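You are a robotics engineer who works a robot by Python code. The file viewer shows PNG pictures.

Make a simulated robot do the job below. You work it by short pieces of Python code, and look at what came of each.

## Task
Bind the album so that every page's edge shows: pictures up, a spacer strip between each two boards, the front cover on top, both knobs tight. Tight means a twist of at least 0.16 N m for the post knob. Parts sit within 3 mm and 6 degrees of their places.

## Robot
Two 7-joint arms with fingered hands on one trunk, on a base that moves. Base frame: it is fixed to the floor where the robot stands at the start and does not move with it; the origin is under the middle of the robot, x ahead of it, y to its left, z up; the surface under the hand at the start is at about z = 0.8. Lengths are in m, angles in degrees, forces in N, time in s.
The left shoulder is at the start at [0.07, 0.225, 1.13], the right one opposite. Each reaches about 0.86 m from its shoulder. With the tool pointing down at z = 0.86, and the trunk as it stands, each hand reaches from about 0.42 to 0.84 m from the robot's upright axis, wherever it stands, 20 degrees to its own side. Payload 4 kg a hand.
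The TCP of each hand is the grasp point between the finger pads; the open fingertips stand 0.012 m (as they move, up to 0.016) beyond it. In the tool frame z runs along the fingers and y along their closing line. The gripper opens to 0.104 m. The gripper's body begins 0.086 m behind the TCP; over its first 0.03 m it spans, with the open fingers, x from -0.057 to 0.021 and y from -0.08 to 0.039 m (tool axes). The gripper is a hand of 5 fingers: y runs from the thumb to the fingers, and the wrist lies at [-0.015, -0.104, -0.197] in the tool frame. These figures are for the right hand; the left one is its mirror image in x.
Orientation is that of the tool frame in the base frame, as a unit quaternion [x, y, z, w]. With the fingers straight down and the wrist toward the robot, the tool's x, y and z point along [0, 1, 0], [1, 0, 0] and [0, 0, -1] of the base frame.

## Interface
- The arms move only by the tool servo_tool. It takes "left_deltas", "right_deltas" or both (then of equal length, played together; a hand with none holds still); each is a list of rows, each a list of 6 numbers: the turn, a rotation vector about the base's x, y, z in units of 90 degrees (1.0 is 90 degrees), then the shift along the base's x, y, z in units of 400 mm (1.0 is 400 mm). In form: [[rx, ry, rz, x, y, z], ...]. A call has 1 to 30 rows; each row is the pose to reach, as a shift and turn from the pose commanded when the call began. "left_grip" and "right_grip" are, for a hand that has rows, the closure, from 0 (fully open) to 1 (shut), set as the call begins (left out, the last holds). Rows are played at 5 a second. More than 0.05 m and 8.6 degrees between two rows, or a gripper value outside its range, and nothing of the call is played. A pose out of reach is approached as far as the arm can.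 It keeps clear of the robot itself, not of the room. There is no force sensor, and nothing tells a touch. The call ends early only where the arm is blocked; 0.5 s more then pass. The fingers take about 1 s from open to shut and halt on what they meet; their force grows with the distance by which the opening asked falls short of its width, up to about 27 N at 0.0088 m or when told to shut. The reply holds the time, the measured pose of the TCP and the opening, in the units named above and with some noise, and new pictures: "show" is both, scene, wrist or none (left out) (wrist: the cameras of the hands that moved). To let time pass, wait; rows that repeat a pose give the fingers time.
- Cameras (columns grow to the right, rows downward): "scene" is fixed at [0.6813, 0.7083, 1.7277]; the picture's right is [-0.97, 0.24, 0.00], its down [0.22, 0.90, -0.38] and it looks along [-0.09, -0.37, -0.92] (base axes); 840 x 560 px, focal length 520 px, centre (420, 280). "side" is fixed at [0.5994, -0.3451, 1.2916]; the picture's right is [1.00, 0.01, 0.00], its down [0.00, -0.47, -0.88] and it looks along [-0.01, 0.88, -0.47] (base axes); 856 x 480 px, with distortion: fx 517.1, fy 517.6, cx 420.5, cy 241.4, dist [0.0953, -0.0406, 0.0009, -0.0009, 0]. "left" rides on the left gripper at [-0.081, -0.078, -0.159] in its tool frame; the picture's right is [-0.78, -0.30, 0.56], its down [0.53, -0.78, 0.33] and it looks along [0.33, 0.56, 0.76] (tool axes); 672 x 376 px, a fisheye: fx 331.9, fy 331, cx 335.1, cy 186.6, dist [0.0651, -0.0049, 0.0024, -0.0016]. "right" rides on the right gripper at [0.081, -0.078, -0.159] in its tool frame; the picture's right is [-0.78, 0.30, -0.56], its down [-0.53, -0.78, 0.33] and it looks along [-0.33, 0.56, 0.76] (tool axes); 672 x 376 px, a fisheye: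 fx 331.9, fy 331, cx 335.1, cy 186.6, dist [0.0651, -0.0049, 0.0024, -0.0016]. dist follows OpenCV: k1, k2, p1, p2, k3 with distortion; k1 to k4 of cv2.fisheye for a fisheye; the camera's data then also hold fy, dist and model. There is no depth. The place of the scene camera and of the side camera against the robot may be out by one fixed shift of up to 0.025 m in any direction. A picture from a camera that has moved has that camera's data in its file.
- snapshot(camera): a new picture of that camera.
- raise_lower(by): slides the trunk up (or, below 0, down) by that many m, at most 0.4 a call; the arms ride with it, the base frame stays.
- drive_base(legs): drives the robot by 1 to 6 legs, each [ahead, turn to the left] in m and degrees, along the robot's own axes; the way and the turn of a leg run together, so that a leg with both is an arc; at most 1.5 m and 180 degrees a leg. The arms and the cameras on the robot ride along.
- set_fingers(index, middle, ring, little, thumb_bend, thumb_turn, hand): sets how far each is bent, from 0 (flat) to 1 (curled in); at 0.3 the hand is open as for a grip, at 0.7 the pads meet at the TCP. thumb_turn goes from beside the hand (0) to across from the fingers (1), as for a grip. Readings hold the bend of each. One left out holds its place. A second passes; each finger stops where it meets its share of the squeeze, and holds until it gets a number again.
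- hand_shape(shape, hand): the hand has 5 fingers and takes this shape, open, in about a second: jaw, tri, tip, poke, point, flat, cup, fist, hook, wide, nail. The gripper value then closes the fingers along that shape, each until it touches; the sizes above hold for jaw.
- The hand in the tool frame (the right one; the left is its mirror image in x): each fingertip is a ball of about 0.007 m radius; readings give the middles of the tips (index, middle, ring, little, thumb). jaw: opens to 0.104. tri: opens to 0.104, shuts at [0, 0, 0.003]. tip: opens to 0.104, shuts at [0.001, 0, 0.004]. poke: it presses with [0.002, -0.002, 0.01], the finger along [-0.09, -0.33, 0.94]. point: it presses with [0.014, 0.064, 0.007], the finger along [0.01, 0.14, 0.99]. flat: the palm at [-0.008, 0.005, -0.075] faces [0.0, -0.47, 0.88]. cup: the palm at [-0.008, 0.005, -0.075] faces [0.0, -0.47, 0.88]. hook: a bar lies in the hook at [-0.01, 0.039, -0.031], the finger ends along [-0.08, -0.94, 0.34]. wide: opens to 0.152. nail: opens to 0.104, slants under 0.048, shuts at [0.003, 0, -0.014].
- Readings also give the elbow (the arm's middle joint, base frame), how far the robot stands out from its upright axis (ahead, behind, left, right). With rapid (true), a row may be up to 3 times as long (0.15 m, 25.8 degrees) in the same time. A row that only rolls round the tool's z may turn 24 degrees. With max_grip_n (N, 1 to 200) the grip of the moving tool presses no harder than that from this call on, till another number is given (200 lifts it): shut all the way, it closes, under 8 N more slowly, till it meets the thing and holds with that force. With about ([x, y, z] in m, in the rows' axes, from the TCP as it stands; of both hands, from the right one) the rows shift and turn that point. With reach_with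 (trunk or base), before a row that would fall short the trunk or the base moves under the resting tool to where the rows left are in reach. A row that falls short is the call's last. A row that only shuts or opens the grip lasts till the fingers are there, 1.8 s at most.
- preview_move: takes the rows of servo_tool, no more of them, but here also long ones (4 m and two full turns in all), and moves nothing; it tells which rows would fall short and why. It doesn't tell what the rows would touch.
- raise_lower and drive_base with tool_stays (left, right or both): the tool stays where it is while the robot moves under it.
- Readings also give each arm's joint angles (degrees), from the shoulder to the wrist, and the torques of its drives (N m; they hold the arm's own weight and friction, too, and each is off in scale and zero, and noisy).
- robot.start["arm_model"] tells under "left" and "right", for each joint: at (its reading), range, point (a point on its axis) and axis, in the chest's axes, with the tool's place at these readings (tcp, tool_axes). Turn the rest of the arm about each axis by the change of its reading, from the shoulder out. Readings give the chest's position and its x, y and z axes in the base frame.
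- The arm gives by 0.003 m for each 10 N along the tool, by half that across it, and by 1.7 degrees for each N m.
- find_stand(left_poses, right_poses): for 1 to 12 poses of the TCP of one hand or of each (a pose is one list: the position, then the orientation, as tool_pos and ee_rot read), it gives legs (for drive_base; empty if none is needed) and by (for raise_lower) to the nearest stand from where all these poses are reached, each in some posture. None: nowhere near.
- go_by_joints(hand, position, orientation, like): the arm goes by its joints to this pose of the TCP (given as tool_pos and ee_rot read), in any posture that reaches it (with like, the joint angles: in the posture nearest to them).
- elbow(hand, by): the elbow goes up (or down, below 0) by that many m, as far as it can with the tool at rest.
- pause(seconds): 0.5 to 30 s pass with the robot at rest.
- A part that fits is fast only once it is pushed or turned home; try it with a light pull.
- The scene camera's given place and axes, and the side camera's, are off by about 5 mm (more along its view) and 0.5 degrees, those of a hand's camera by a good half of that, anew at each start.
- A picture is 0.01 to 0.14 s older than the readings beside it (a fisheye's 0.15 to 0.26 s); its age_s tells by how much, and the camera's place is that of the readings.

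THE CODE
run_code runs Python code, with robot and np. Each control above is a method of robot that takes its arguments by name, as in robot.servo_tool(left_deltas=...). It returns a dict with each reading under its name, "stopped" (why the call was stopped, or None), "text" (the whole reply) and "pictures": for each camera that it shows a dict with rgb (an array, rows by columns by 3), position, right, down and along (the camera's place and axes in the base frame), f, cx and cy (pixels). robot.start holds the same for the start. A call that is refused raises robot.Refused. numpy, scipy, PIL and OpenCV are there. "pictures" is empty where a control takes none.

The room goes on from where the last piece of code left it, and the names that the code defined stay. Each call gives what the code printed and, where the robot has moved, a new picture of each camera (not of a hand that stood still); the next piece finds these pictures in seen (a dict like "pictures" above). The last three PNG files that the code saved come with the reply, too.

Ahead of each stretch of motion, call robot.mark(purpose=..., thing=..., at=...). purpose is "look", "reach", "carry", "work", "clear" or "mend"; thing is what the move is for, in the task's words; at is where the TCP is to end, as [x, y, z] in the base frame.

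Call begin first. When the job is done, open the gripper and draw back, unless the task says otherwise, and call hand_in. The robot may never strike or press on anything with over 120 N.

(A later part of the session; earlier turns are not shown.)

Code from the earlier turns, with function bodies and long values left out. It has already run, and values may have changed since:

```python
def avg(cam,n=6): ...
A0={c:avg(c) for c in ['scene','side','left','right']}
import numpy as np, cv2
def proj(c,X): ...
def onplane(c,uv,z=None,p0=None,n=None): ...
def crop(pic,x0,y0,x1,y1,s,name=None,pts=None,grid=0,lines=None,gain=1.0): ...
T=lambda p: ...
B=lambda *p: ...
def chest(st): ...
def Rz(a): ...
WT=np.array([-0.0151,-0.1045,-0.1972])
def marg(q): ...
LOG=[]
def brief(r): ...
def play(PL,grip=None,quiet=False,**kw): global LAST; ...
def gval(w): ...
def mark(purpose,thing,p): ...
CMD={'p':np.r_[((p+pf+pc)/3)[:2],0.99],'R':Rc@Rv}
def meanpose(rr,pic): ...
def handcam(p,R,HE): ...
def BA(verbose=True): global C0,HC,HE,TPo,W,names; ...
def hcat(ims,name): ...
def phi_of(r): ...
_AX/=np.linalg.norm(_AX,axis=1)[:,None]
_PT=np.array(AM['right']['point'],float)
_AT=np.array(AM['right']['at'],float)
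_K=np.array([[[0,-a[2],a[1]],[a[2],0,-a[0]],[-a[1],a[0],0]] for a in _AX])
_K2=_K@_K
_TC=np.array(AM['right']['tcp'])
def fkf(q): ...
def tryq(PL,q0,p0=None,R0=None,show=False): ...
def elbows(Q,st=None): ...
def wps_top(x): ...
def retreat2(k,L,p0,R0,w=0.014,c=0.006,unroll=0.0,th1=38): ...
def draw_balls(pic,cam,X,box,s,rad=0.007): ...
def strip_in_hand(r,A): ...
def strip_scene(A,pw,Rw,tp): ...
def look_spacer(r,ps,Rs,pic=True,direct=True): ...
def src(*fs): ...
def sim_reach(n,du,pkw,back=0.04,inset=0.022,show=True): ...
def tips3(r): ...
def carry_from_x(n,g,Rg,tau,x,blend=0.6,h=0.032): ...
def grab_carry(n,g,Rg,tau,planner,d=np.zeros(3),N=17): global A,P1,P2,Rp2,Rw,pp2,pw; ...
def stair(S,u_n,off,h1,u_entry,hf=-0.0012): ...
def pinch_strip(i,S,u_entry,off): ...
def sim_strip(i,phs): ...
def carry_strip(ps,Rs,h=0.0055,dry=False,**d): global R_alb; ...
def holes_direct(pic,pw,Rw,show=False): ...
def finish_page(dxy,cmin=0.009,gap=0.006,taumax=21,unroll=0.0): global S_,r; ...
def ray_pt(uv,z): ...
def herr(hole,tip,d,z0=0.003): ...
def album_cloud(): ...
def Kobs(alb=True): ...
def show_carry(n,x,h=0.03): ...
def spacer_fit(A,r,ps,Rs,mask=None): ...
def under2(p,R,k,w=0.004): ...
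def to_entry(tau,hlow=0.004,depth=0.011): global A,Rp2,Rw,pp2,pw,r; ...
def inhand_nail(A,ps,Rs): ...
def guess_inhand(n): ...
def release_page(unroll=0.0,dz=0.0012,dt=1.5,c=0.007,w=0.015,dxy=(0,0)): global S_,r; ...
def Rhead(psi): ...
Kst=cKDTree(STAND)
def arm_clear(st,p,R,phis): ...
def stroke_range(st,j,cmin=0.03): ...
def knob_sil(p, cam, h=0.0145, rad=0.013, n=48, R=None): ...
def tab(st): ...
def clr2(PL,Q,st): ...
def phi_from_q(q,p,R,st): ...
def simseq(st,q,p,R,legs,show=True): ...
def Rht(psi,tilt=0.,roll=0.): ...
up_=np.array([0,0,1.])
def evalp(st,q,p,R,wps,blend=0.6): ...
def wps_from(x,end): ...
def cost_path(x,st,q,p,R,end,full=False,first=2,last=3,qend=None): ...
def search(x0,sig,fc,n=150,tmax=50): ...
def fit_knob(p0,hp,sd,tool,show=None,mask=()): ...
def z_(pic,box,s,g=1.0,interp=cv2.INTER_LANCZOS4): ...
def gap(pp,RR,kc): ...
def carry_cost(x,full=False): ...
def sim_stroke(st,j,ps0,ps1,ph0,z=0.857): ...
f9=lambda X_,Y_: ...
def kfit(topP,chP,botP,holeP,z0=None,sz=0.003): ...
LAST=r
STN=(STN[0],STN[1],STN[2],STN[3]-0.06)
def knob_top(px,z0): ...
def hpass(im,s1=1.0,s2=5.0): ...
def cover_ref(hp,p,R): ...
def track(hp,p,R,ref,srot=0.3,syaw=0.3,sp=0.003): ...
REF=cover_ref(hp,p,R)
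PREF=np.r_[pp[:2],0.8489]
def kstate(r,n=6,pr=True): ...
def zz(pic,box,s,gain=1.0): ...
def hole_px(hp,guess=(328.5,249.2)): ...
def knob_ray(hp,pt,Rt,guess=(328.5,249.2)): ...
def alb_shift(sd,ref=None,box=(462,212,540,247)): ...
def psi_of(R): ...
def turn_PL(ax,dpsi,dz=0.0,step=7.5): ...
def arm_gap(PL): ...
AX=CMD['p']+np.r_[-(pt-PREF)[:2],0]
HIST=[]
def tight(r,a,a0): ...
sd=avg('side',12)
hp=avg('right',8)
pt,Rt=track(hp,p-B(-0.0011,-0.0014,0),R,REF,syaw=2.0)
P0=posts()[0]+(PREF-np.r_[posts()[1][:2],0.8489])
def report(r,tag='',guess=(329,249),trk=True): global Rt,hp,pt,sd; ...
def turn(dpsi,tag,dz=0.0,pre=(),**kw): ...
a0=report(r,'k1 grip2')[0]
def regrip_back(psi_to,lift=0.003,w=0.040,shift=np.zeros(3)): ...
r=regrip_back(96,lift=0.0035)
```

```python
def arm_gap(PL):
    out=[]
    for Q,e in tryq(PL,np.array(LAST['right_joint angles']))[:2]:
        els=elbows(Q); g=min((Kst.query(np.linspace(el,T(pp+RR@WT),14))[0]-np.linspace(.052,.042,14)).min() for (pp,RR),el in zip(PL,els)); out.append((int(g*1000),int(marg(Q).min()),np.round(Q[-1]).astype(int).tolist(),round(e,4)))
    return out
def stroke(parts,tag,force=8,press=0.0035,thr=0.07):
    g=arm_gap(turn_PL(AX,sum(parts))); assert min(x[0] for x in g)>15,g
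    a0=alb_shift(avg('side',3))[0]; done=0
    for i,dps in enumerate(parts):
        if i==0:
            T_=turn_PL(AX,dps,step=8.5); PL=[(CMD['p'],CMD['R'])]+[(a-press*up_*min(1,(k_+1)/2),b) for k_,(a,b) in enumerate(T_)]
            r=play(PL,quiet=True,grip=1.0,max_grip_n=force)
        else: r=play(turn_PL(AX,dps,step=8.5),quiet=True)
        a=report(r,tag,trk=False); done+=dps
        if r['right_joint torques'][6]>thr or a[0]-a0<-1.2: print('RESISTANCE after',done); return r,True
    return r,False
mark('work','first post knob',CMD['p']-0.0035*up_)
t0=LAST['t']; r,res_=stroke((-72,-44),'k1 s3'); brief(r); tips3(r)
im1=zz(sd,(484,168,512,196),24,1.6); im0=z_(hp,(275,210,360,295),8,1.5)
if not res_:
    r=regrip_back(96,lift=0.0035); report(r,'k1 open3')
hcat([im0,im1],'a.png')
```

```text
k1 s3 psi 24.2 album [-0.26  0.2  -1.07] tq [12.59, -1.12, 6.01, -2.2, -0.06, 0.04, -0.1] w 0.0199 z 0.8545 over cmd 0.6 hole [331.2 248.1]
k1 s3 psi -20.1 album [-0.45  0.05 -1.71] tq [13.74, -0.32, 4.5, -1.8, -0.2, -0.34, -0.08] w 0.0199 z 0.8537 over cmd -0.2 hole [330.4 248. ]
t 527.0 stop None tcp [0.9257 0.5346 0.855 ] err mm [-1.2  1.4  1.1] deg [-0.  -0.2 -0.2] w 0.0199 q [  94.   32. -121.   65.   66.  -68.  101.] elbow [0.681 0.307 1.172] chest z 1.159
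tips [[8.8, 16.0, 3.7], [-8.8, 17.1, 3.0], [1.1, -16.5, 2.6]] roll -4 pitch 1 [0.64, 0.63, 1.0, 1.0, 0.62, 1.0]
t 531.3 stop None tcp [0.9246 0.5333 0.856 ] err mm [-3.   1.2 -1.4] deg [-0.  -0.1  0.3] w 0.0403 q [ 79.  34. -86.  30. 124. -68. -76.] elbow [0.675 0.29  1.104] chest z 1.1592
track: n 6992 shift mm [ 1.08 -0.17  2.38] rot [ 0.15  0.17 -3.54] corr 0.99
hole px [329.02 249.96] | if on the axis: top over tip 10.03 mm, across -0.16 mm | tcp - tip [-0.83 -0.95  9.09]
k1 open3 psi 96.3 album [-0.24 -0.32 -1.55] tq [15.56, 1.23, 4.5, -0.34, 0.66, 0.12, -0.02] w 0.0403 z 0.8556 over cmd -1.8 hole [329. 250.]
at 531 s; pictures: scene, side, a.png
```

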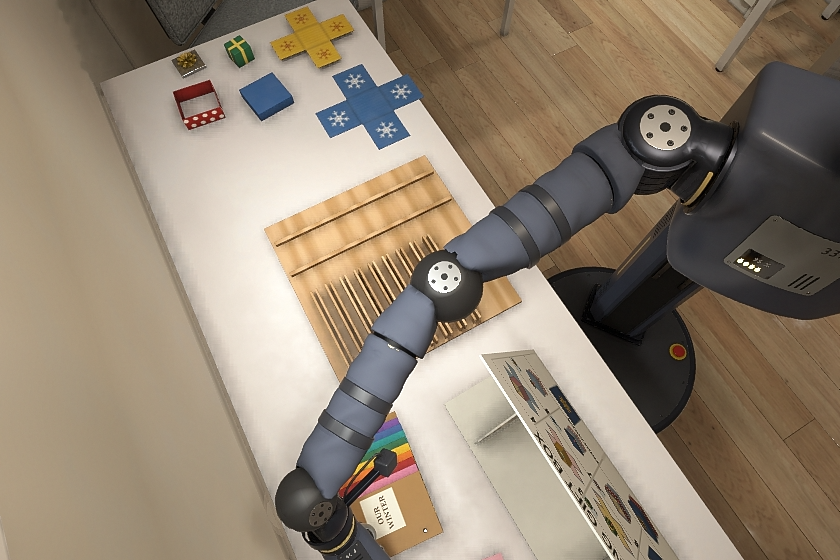

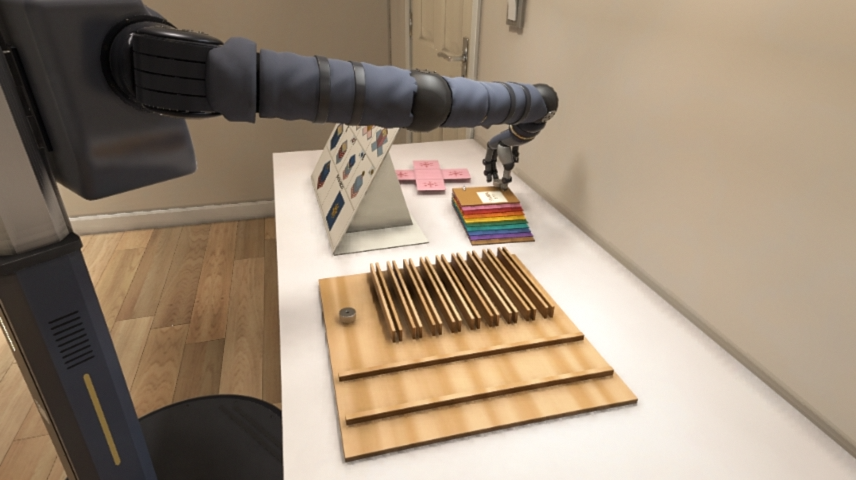

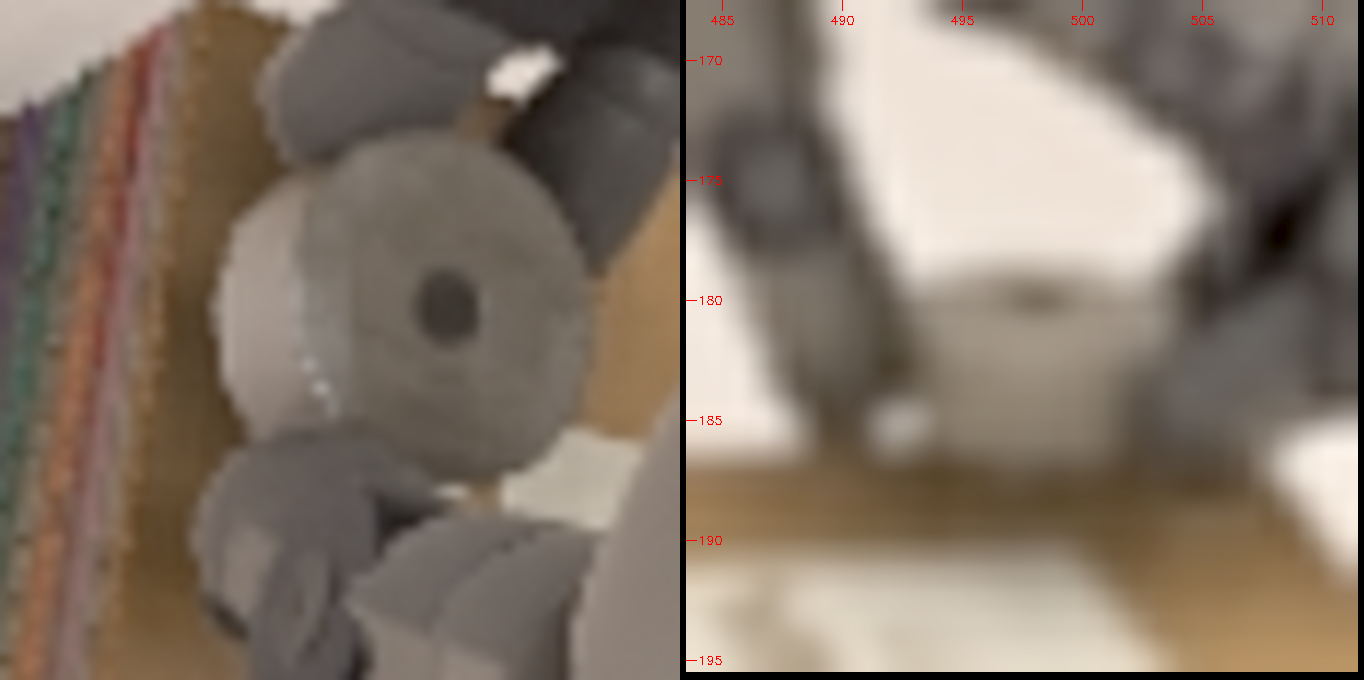

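```python
mark('work','first post knob',CMD['p']-0.0035*up_)
r,res_=stroke((-39,-39,-38),'k1 s4',thr=0.04); brief(r); tips3(r)
im1=zz(sd,(484,168,512,196),24,1.6); im0=z_(hp,(275,210,360,295),8,1.5)
if not res_:
    r=regrip_back(96,lift=0.0035); report(r,'k1 open4')
hcat([im0,im1],'a.png')
```

```text
k1 s4 psi 57.1 album [-0.42 -0.32 -2.36] tq [11.61, -0.01, 4.67, -1.02, -0.02, -0.1, -0.03] w 0.0185 z 0.8553 over cmd 1.3 hole [330.  251.6]
k1 s4 psi 17.9 album [-0.92 -0.97 -4.58] tq [11.78, -1.01, 6.19, -1.03, -0.07, 0.16, -0.03] w 0.0176 z 0.8540 over cmd 0.1 hole [333.1 253.8]
k1 s4 psi -20.3 album [-0.94 -1.37 -4.65] tq [12.9, -1.92, 5.76, -1.51, 0.17, -0.11, -0.05] w 0.0163 z 0.8546 over cmd 0.7 hole [333.8 253.7]
t 537.0 stop None tcp [0.926  0.5339 0.855 ] err mm [-0.9  0.7  1.1] deg [-0.2 -0.2 -0.2] w 0.0163 q [  93.   32. -118.   65.   65.  -69.  100.] elbow [0.683 0.306 1.166] chest z 1.1609
tips [[8.4, 11.6, 3.6], [-9.2, 14.8, 4.0], [-1.3, -16.3, 2.6]] roll -10 pitch 2 [0.67, 0.63, 1.0, 1.0, 0.63, 1.0]
t 541.5 stop None tcp [0.9249 0.5333 0.8566] err mm [-2.7  1.1 -0.8] deg [ 0.2 -0.   0. ] w 0.0406 q [ 79.  34. -88.  30. 126. -67. -76.] elbow [0.679 0.291 1.104] chest z 1.1564
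track: n 7237 shift mm [1.77 0.36 1.37] rot [-0.06 -0.05 -0.29] corr 0.98
hole px [323.69 252.03] | if on the axis: top over tip 9.21 mm, across -0.16 mm | tcp - tip [1.8  2.29 7.88]
k1 open4 psi 96.1 album [-0.53 -2.2  -4.26] tq [15.06, 0.78, 4.64, -0.11, 0.7, 0.2, 0.0] w 0.0406 z 0.8554 over cmd -2.0 hole [323.7 252. ]
at 541 s; pictures: scene, side, a.png
```

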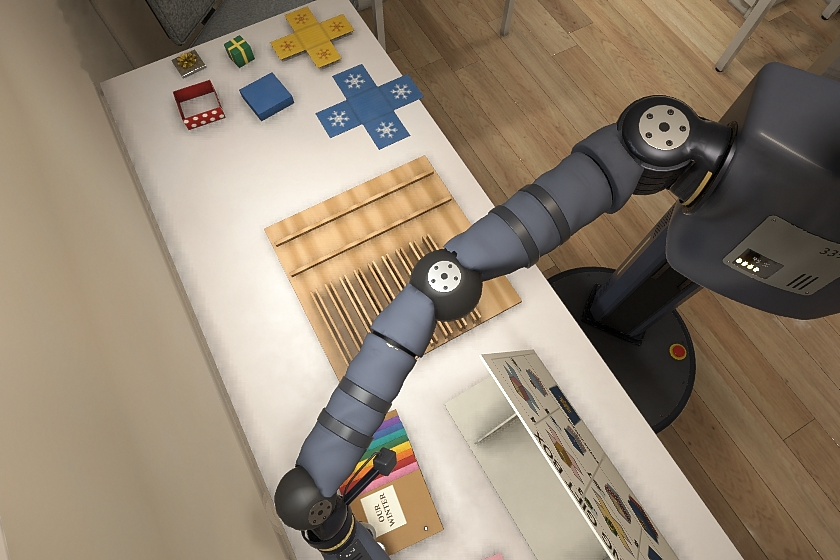

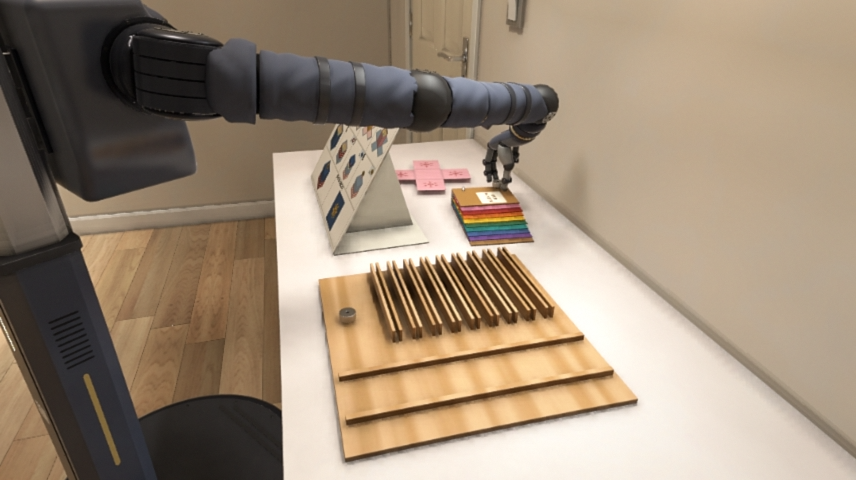

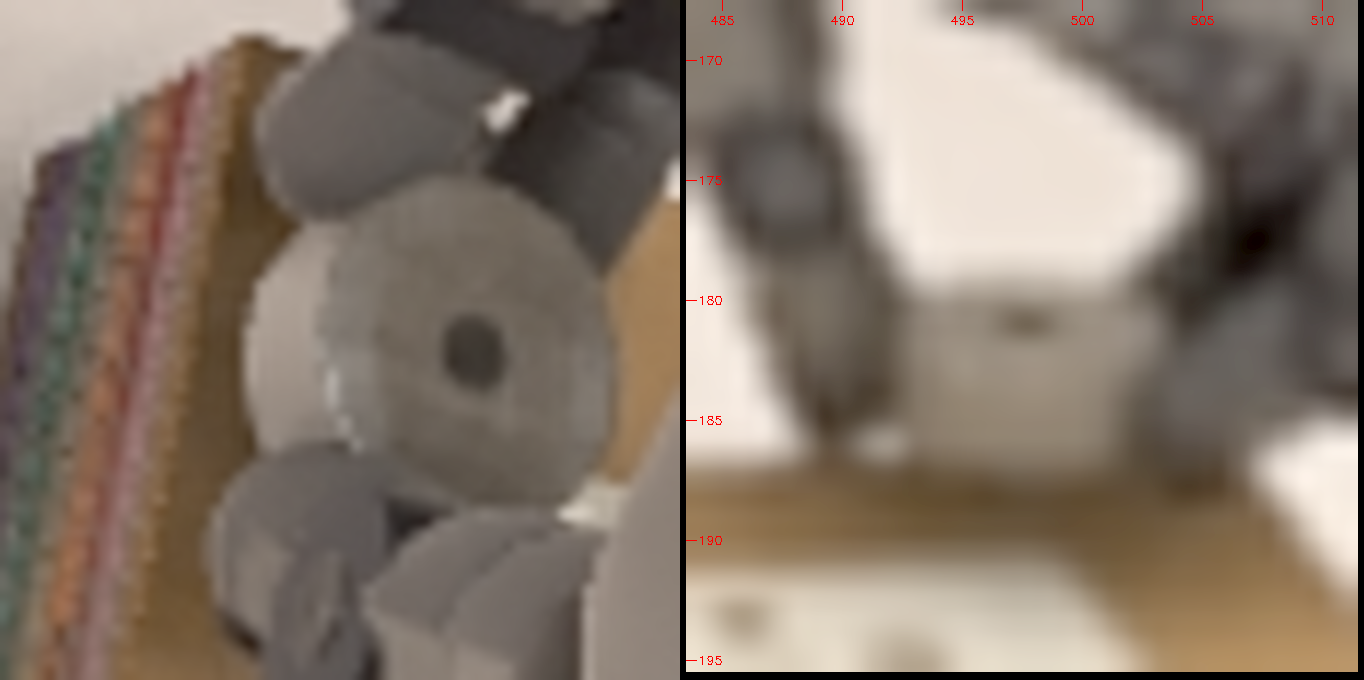

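```python
def post0_px(hp,pt,Rt):
    c=handcam(pt,Rt,HE); uv=proj(c,[np.r_[P0[:2],0.8489]])[0]; x0,y0=np.round(uv).astype(int); w=hp['rgbf'][y0-5:y0+6,x0-5:x0+6,2]; yy,xx=np.mgrid[-5:6,-5:6]
    m=np.clip(w-0.5*(w.max()+np.median(w)),0,None); o=np.array([x0+(m*xx).sum()/m.sum(),y0+(m*yy).sum()/m.sum()]); print('post0 tip px',np.round(o,2),'minus predicted',np.round(o-uv,2),'mm',np.round(T(onplane(c,np.array([o]),z=0.8489)[0]-np.r_[P0[:2],0.8489])*1000,2)); return o
o=post0_px(hp,pt,Rt)
hcat([crop(hp,o[0]-14,o[1]-10,o[0]+12,o[1]+16,24,grid=5),z_(hp,(280,205,365,300),8,1.5)],'a.png')
```

```text
post0 tip px [211.01 157.13] minus predicted [-0.32 -0.68] mm [-0.37  0.2   0.  ]
at 541 s; pictures: a.png
```

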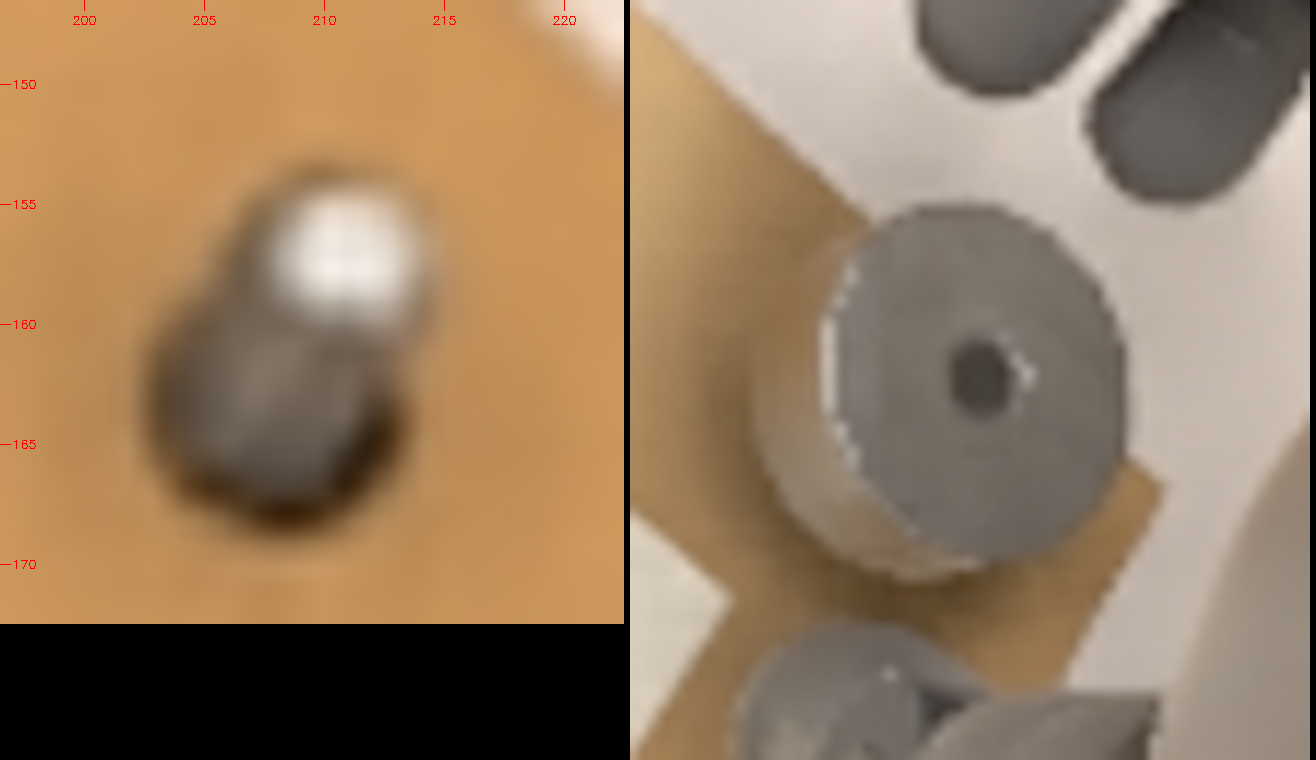

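```python
def stroke(parts,tag,force=8,press=0.0035,thr=0.04,shift=None):
    global AX,A0
    A0=alb_shift(avg('side',3)); a0=A0[0]; done=0; pre=[(CMD['p'],CMD['R'])]; sh=np.zeros(3)
    if shift is not None and np.linalg.norm(shift)>0.0008: sh=shift; pre=[(CMD['p']+sh,CMD['R'])]*5
    g=arm_gap(turn_PL(AX,sum(parts))); assert min(x[0] for x in g)>15,g
    for i,dps in enumerate(parts):
        if i==0:
            T_=turn_PL(AX,dps,step=8.5); PL=pre+[(a+sh-press*up_*min(1,(k_+1)/2),b) for k_,(a,b) in enumerate(T_)]; AX=AX+sh
            r=play(PL,quiet=True,grip=1.0,max_grip_n=force)
        else: r=play(turn_PL(AX,dps,step=8.5),quiet=True)
        a=report(r,tag,trk=False,guess=HIST[-1][4] if i else (330,249)); done+=dps
        if r['right_joint torques'][6]>thr or a[0]-a0<-1.2: print('RESISTANCE after',done); return r,True,a
    return r,False,a
def centre_shift(): return B(0.0,-0.0005,0)-np.r_[(pt-PREF)[:2],0]
def cycle(tag,parts=(-39,-39,-38),psi0=96,**kw):
    global AX
    sh=centre_shift(); mark('work',THING,CMD['p']+sh-0.0035*up_)
    r,res_,a=stroke(parts,tag,shift=sh,**kw); tips3(r); ims=[z_(hp,(275,210,360,295),8,1.5),zz(sd,SBOX,24,1.6)]
    if not res_:
        d=B((a[1]-A0[1])*1e-3,(a[2]-A0[2])*1e-3,0); d=d if np.linalg.norm(d)>0.001 else 0*d
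        r=regrip_back(psi0,lift=0.0035,shift=d); AX=AX+d; report(r,tag+' open',guess=(328,250))
    hcat(ims,'a.png'); return r,res_
THING='first post knob'; SBOX=(484,168,512,196)
r,res_=cycle('k1 s5'); post0_px(hp,pt,Rt)
```

```text
k1 s5 psi 57.0 album [-0.41 -3.07 -3.9 ] tq [12.52, -1.02, 6.94, -0.47, 0.31, 0.35, 0.03] w 0.0199 z 0.8538 over cmd -0.2 hole [328.7 247.8]
k1 s5 psi 17.9 album [-0.28 -3.48 -2.65] tq [12.93, -2.18, 7.58, -1.86, -0.25, 0.42, 0.01] w 0.0185 z 0.8533 over cmd -0.6 hole [328.2 247.8]
k1 s5 psi -20.0 album [-0.32 -3.2  -2.32] tq [13.93, -1.42, 6.27, -2.8, -0.3, 0.15, 0.04] w 0.0198 z 0.8530 over cmd -0.9 hole [328.2 248.1]
tips [[8.5, 16.1, 3.0], [-8.4, 14.1, 3.7], [-0.3, -17.3, 1.4]] roll 7 pitch 3 [0.64, 0.65, 1.0, 1.0, 0.62, 1.0]
t 551.7 stop None tcp [0.923  0.5344 0.855 ] err mm [-1.8  3.1 -2.4] deg [0.1 0.2 0.4] w 0.0408 q [ 80.  35. -90.  31. 127. -67. -75.] elbow [0.68  0.288 1.106] chest z 1.1568
track: n 7060 shift mm [-0.44 -0.56  1.22] rot [0.1  0.01 0.04] corr 0.98
hole px [328.23 251.93] | if on the axis: top over tip 9.05 mm, across -0.13 mm | tcp - tip [-0.77  0.48  7.86]
k1 s5 open psi 96.3 album [ 0.06 -4.   -1.9 ] tq [15.59, 1.75, 4.65, -0.11, 0.64, 0.22, 0.01] w 0.0408 z 0.8555 over cmd -1.9 hole [328.2 251.9]
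post0 tip px [216.27 158.3 ] minus predicted [-0.38 -0.69] mm [-0.4   0.19  0.  ]
at 552 s; pictures: scene, right, side, a.png
```

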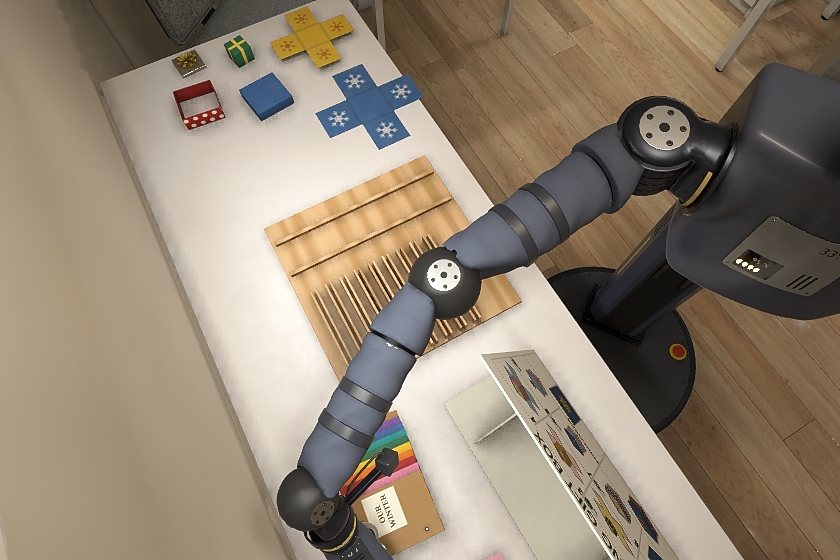

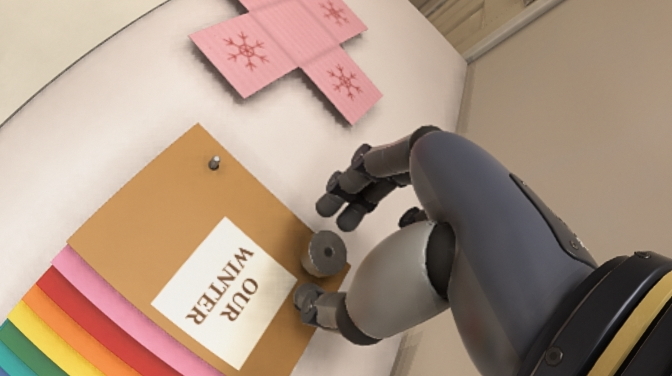

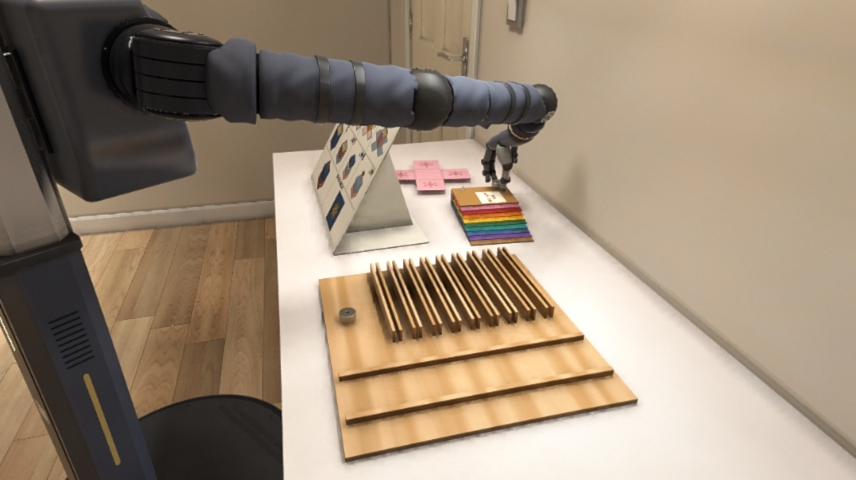

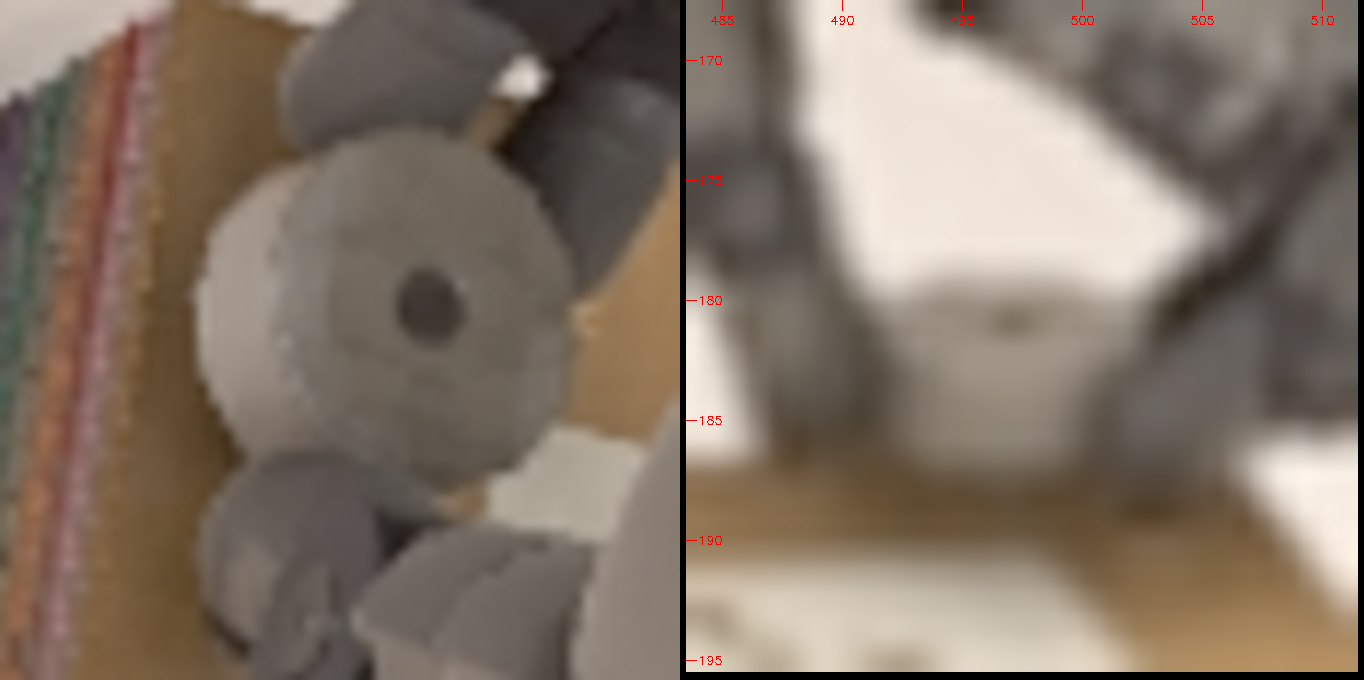

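```python
src(fkf)
AM=robot.start['arm_model']['right']; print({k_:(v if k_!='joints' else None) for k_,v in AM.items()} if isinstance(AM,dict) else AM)
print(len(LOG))
```

```text
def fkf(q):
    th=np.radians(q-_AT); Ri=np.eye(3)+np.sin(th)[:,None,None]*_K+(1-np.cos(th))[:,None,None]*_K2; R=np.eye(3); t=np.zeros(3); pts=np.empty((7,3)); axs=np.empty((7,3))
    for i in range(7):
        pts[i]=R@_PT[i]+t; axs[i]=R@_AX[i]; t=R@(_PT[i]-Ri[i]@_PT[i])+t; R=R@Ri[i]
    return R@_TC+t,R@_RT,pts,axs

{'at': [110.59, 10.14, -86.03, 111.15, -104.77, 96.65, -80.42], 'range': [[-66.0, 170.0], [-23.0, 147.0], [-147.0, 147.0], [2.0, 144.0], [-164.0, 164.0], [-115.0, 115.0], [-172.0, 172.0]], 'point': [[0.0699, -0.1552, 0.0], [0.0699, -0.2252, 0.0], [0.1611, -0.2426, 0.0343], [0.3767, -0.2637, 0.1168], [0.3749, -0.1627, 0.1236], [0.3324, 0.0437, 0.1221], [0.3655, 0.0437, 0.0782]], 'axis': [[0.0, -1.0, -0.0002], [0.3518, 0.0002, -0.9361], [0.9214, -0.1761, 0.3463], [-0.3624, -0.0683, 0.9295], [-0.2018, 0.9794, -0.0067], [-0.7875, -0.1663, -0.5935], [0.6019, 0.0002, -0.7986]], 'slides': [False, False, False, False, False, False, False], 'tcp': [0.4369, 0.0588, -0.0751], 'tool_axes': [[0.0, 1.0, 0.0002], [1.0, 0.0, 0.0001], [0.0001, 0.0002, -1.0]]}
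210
at 552 s; pictures: none, as the robot has not moved
```

```python
def fk_links(q):
    th=np.radians(np.array(q)-_AT); Ri=np.eye(3)+np.sin(th)[:,None,None]*_K+(1-np.cos(th))[:,None,None]*_K2; R=np.eye(3); t=np.zeros(3); pts=np.empty((7,3)); axs=np.empty((7,3)); Rs=[]
    for i in range(7):
        pts[i]=R@_PT[i]+t; axs[i]=R@_AX[i]; t=R@(_PT[i]-Ri[i]@_PT[i])+t; R=R@Ri[i]; Rs.append(R)
    return R@_TC+t,pts,axs,Rs
def greg(q,i,sg):
    x,pts,axs,Rs=fk_links(q); a=np.cross(up_,axs[i])      # torque = a . (first moment about joint i)
    return np.r_[np.concatenate([a@Rs[k_] for k_ in range(i,7)]),1.0,sg[i]]
Qs=np.array([r_['right_joint angles'] for _,_,r_ in LOG]); TQ=np.array([r_['right_joint torques'] for _,_,r_ in LOG]); ts=np.array([r_['t'] for _,_,r_ in LOG])
SG=np.tanh(np.diff(np.r_[Qs[:1],Qs],axis=0)/1.0)
free=np.array([ (t<501 or r_['right_grip_width']>0.03) for t,(_,_,r_) in zip(ts,LOG)])
GC=[]; GS=[]
for i in range(7):
    A_=np.array([greg(q,i,s) for q,s in zip(Qs,SG)]); w=free*1.0
    for it in range(8):
        c=np.linalg.solve((A_*w[:,None]).T@A_+1e-4*np.eye(A_.shape[1]),(A_*w[:,None]).T@TQ[:,i]); e=TQ[:,i]-A_@c; s=1.48*np.median(np.abs(e[free])); w=free/(1+(e/(2*s))**2)
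    GC.append(c); GS.append(s); print(i+1,'sd %.3f fric %.3f zero %.2f'%(s,c[-1],c[-2]))
GS=np.array(GS)
def wrench(r,sg):
    q=np.array(r['right_joint angles']); e=np.array(r['right_joint torques'])-np.array([greg(q,i,sg)@GC[i] for i in range(7)])
    x,pts,axs,Rs=fk_links(q); J=np.c_[np.cross(axs,x-pts),axs]; sp=np.array([6,6,10,.15,.15,.4])
    H=(J/GS[:,None]).T@(J/GS[:,None])+np.diag(1/sp**2); C=np.linalg.inv(H); w=C@(J/GS[:,None]).T@(e/GS)
    cR=chest(STN)[1]; return T(cR@w[:3]),-w[5],np.sqrt(C[5,5])      # force the hand exerts; clockwise twist
for n in range(len(LOG)-26,len(LOG)):
    r_=LOG[n][2]; F,Mz,sM=wrench(r_,SG[n]); print(r_['t'],'psi %4.0f'%psi_of(LOG[n][1]),'w %.3f'%r_['right_grip_width'],'F',np.round(F,1),'twist %.2f +- %.2f'%(Mz,sM))
```

```text
1 sd 0.325 fric -0.045 zero 0.48
2 sd 0.511 fric 0.051 zero -0.66
3 sd 0.178 fric -0.045 zero -0.58
4 sd 0.216 fric -0.047 zero -0.38
5 sd 0.055 fric -0.012 zero 0.06
6 sd 0.049 fric -0.002 zero 0.06
7 sd 0.029 fric -0.009 zero -0.05
491.1 psi   60 w 0.020 F [-0.7 -0.7  0.8] twist 0.04 +- 0.08
495.0 psi   88 w 0.014 F [-0.1 -0.3 -0.2] twist 0.08 +- 0.08
495.9 psi   88 w 0.017 F [-0.2 -0.3 -0.1] twist 0.02 +- 0.08
500.7 psi   88 w 0.017 F [-0.2  0.   0.1] twist 0.04 +- 0.08
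502.2 psi   88 w 0.018 F [-0.2  0.5 -6.8] twist 0.05 +- 0.08
503.7 psi   88 w 0.018 F [-0.8 -0.8 -2.4] twist 0.09 +- 0.08
505.2 psi   68 w 0.017 F [-0.3  0.3 -4.9] twist 0.20 +- 0.08
506.9 psi   34 w 0.016 F [ 0.7 -0.1 -5.3] twist 0.08 +- 0.07
508.3 psi   -0 w 0.016 F [ 1.  -0.3 -4.9] twist 0.02 +- 0.07
512.1 psi   96 w 0.042 F [-0.  -0.6 -0. ] twist 0.03 +- 0.08
512.8 psi   96 w 0.031 F [ 0.  -0.3  0.1] twist 0.05 +- 0.08
514.8 psi   64 w 0.019 F [ 0.3  0.9 -4.4] twist 0.06 +- 0.08
516.2 psi   32 w 0.019 F [ 0.8  0.5 -4.8] twist 0.05 +- 0.07
517.7 psi    0 w 0.019 F [ 0.8  0.6 -5.2] twist 0.04 +- 0.07
521.8 psi   96 w 0.039 F [ 0.1 -0.  -0.1] twist 0.05 +- 0.08
525.1 psi   24 w 0.020 F [ 0.4 -1.  -3.8] twist -0.09 +- 0.07
527.0 psi  -20 w 0.020 F [-1.1 -1.8 -3.8] twist -0.01 +- 0.08
531.3 psi   96 w 0.040 F [ 0.1 -0.6  0.1] twist 0.01 +- 0.08
534.0 psi   57 w 0.018 F [-0.5 -0.8 -6.1] twist 0.19 +- 0.09
535.7 psi   18 w 0.018 F [-1.   0.1 -4.7] twist 0.01 +- 0.07
537.0 psi  -20 w 0.016 F [-2.   0.4 -3.7] twist 0.12 +- 0.08
541.5 psi   96 w 0.041 F [ 0.   0.4 -0.8] twist 0.04 +- 0.09
543.8 psi   57 w 0.020 F [-0.9  1.2 -3.3] twist 0.11 +- 0.08
545.7 psi   18 w 0.018 F [-0.1  1.5 -2.4] twist 0.05 +- 0.07
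547.1 psi  -20 w 0.020 F [ 0.6  1.1 -2.7] twist 0.12 +- 0.08
551.7 psi   96 w 0.041 F [-0.1 -0.1 -0.1] twist 0.08 +- 0.08
at 552 s; pictures: none, as the robot has not moved
```

```python
def tw(r):
    q=np.array(r['right_joint angles']); qp=np.array(LOG[-2][2]['right_joint angles']); return wrench(r,np.tanh((q-qp)/1.0))
def stroke(parts,tag,force=8,press=0.0035,thr=0.24,shift=None):
    global AX,A0
    A0=alb_shift(avg('side',3)); a0=A0[0]; done=0; pre=[(CMD['p'],CMD['R'])]; sh=np.zeros(3)
    if shift is not None and np.linalg.norm(shift)>0.0008: sh=shift; pre=[(CMD['p']+sh,CMD['R'])]*6
    g=arm_gap(turn_PL(AX,sum(parts))); assert min(x[0] for x in g)>15,g
    for i,dps in enumerate(parts):
        if i==0:
            T_=turn_PL(AX,dps,step=8.5); PL=pre+[(a+sh-press*up_*min(1,(k_+1)/2),b) for k_,(a,b) in enumerate(T_)]; AX=AX+sh
            r=play(PL,quiet=True,grip=1.0,max_grip_n=force)
        else: r=play(turn_PL(AX,dps,step=8.5),quiet=True)
        a=report(r,tag,trk=False,guess=HIST[-1][4] if i else (330,249)); done+=dps; F,Mz,_=tw(r); print('     F',np.round(F,1),'twist %.2f'%Mz)
        if Mz>thr or r['right_joint torques'][6]>0.10 or a[0]-a0<-1.2: print('RESISTANCE after',done); return r,True,a
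    return r,False,a
r,res_=cycle('k1 s6',parts=(-25,-31,-30,-30),force=14,press=0.0045)
if not res_: post0_px(hp,pt,Rt)
```

```text
Traceback (most recent call last):
  File "code316", line 14, in stroke
    a=report(r,tag,trk=False,guess=HIST[-1][4] if i else (330,249)); done+=dps; F,Mz,_=tw(r); print('     F',np.round(F,1),'twist %.2f'%Mz)
  File "code307", line 4, in report
    sd=avg('side',4); a=alb_shift(sd); hp=avg('right',4); p,R=meanpose(r,hp); px=None
                                                              ~~~~~~~~^^^^^^
  File "code22", line 9, in meanpose
    p,R=toolpose(rr); pf,Rf=fkpose(rr); Rc=camR(pic).T@MOUNT_R
                            ~~~~~~^^^^
  File "code18", line 5, in fkpose
    cR=np.array(r['chest axes']).T; x,Rx,pts,_=fk(hand,r[hand+'_joint angles']); return cR@x+np.array(r['chest position']),cR@Rx
                                               ~~^^^^^^^^^^^^^^^^^^^^^^^^^^^^^^
KeyError: 'right'
at 554 s; pictures: scene, right, side
```

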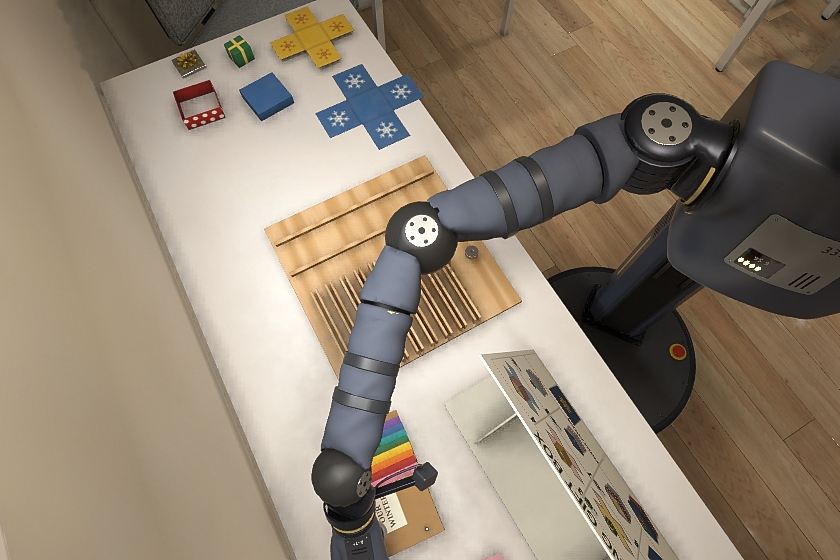

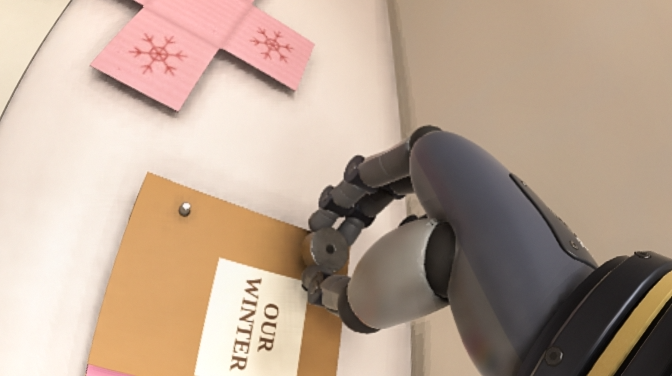

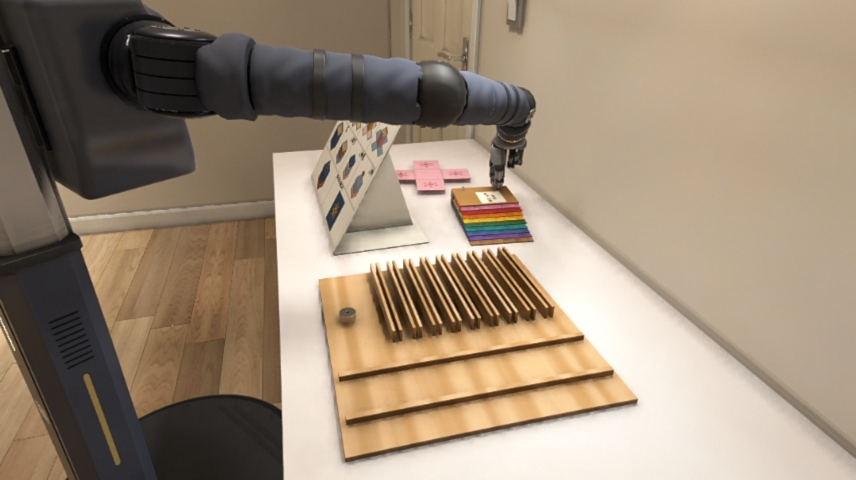

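```python
AM=robot.start['arm_model']
def step_info(r,tag,guess):
    a=report(r,tag,trk=False,guess=guess); F,Mz,_=tw(r); print('     F',np.round(F,1),'twist %.2f'%Mz); return a,Mz
def resist(r,a,Mz,thr=0.24): return Mz>thr or r['right_joint torques'][6]>0.10 or a[0]-A0[0]<-1.2
r=LAST; a,Mz=step_info(r,'k1 s6',(330,249)); res_=resist(r,a,Mz)
for dps in (-31,-30,-30):
    if res_: break
    r=play(turn_PL(AX,dps,step=8.5),quiet=True); a,Mz=step_info(r,'k1 s6',HIST[-1][4]); res_=resist(r,a,Mz)
print('resistance',res_); tips3(r); ims=[z_(hp,(275,210,360,295),8,1.5),zz(sd,SBOX,24,1.6)]
if not res_:
    d=B((a[1]-A0[1])*1e-3,(a[2]-A0[2])*1e-3,0); d=d if np.linalg.norm(d)>0.001 else 0*d
    r=regrip_back(96,lift=0.0045,shift=d); AX=AX+d; report(r,'k1 s6 open',guess=(328,250)); post0_px(hp,pt,Rt)
hcat(ims,'a.png')
```

```text
k1 s6 psi 70.9 album [-0.13 -3.67 -2.25] tq [12.71, 0.69, 5.74, -0.44, 0.23, 0.18, -0.02] w 0.0194 z 0.8547 over cmd 1.8 hole [329.5 249. ]
     F [-0.5  0.1 -3.8] twist 0.13
k1 s6 psi 40.1 album [-0.32 -3.24 -2.39] tq [11.46, -1.97, 5.3, -1.13, 0.03, 0.22, -0.02] w 0.0202 z 0.8541 over cmd 1.1 hole [330.4 248.5]
     F [ 0.2  0.9 -6.7] twist 0.06
k1 s6 psi 10.2 album [-0.45 -2.8  -2.14] tq [12.2, -1.47, 5.82, -2.75, -0.27, -0.03, -0.07] w 0.0201 z 0.8538 over cmd 0.9 hole [330.1 248.6]
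     F [ 1.6 -0.2 -4.8] twist 0.00
k1 s6 psi -19.7 album [-0.64 -2.34 -2.52] tq [12.9, -1.1, 5.36, -2.51, -0.13, 0.03, 0.0] w 0.0195 z 0.8537 over cmd 0.8 hole [330.4 249.4]
     F [ 0.6  0.3 -4.7] twist 0.10
resistance False
tips [[8.8, 15.2, 3.5], [-8.7, 15.9, 4.4], [-1.5, -15.3, 2.1]] roll -2 pitch 3 [0.64, 0.63, 1.0, 1.0, 0.63, 1.0]
t 562.4 stop None tcp [0.9261 0.5312 0.8567] err mm [-1.2  1.5 -0.7] deg [0.  0.1 0.1] w 0.0403 q [ 78.  34. -87.  29. 125. -68. -77.] elbow [0.677 0.293 1.106] chest z 1.1636
track: n 7085 shift mm [-0.07 -1.04 -0.05] rot [-0.03 -0.13 -1.71] corr 0.99
hole px [326.83 245.22] | if on the axis: top over tip 8.40 mm, across -0.22 mm | tcp - tip [ 1.78 -2.59  7.29]
k1 s6 open psi 96.2 album [-0.27 -3.01 -2.07] tq [14.92, 1.08, 4.66, -0.47, 0.68, 0.08, -0.03] w 0.0403 z 0.8562 over cmd -1.2 hole [326.8 245.2]
post0 tip px [213.91 153.74] minus predicted [-0.18 -0.13] mm [-0.12 -0.01  0.  ]
at 562 s; pictures: scene, right, side, a.png
```

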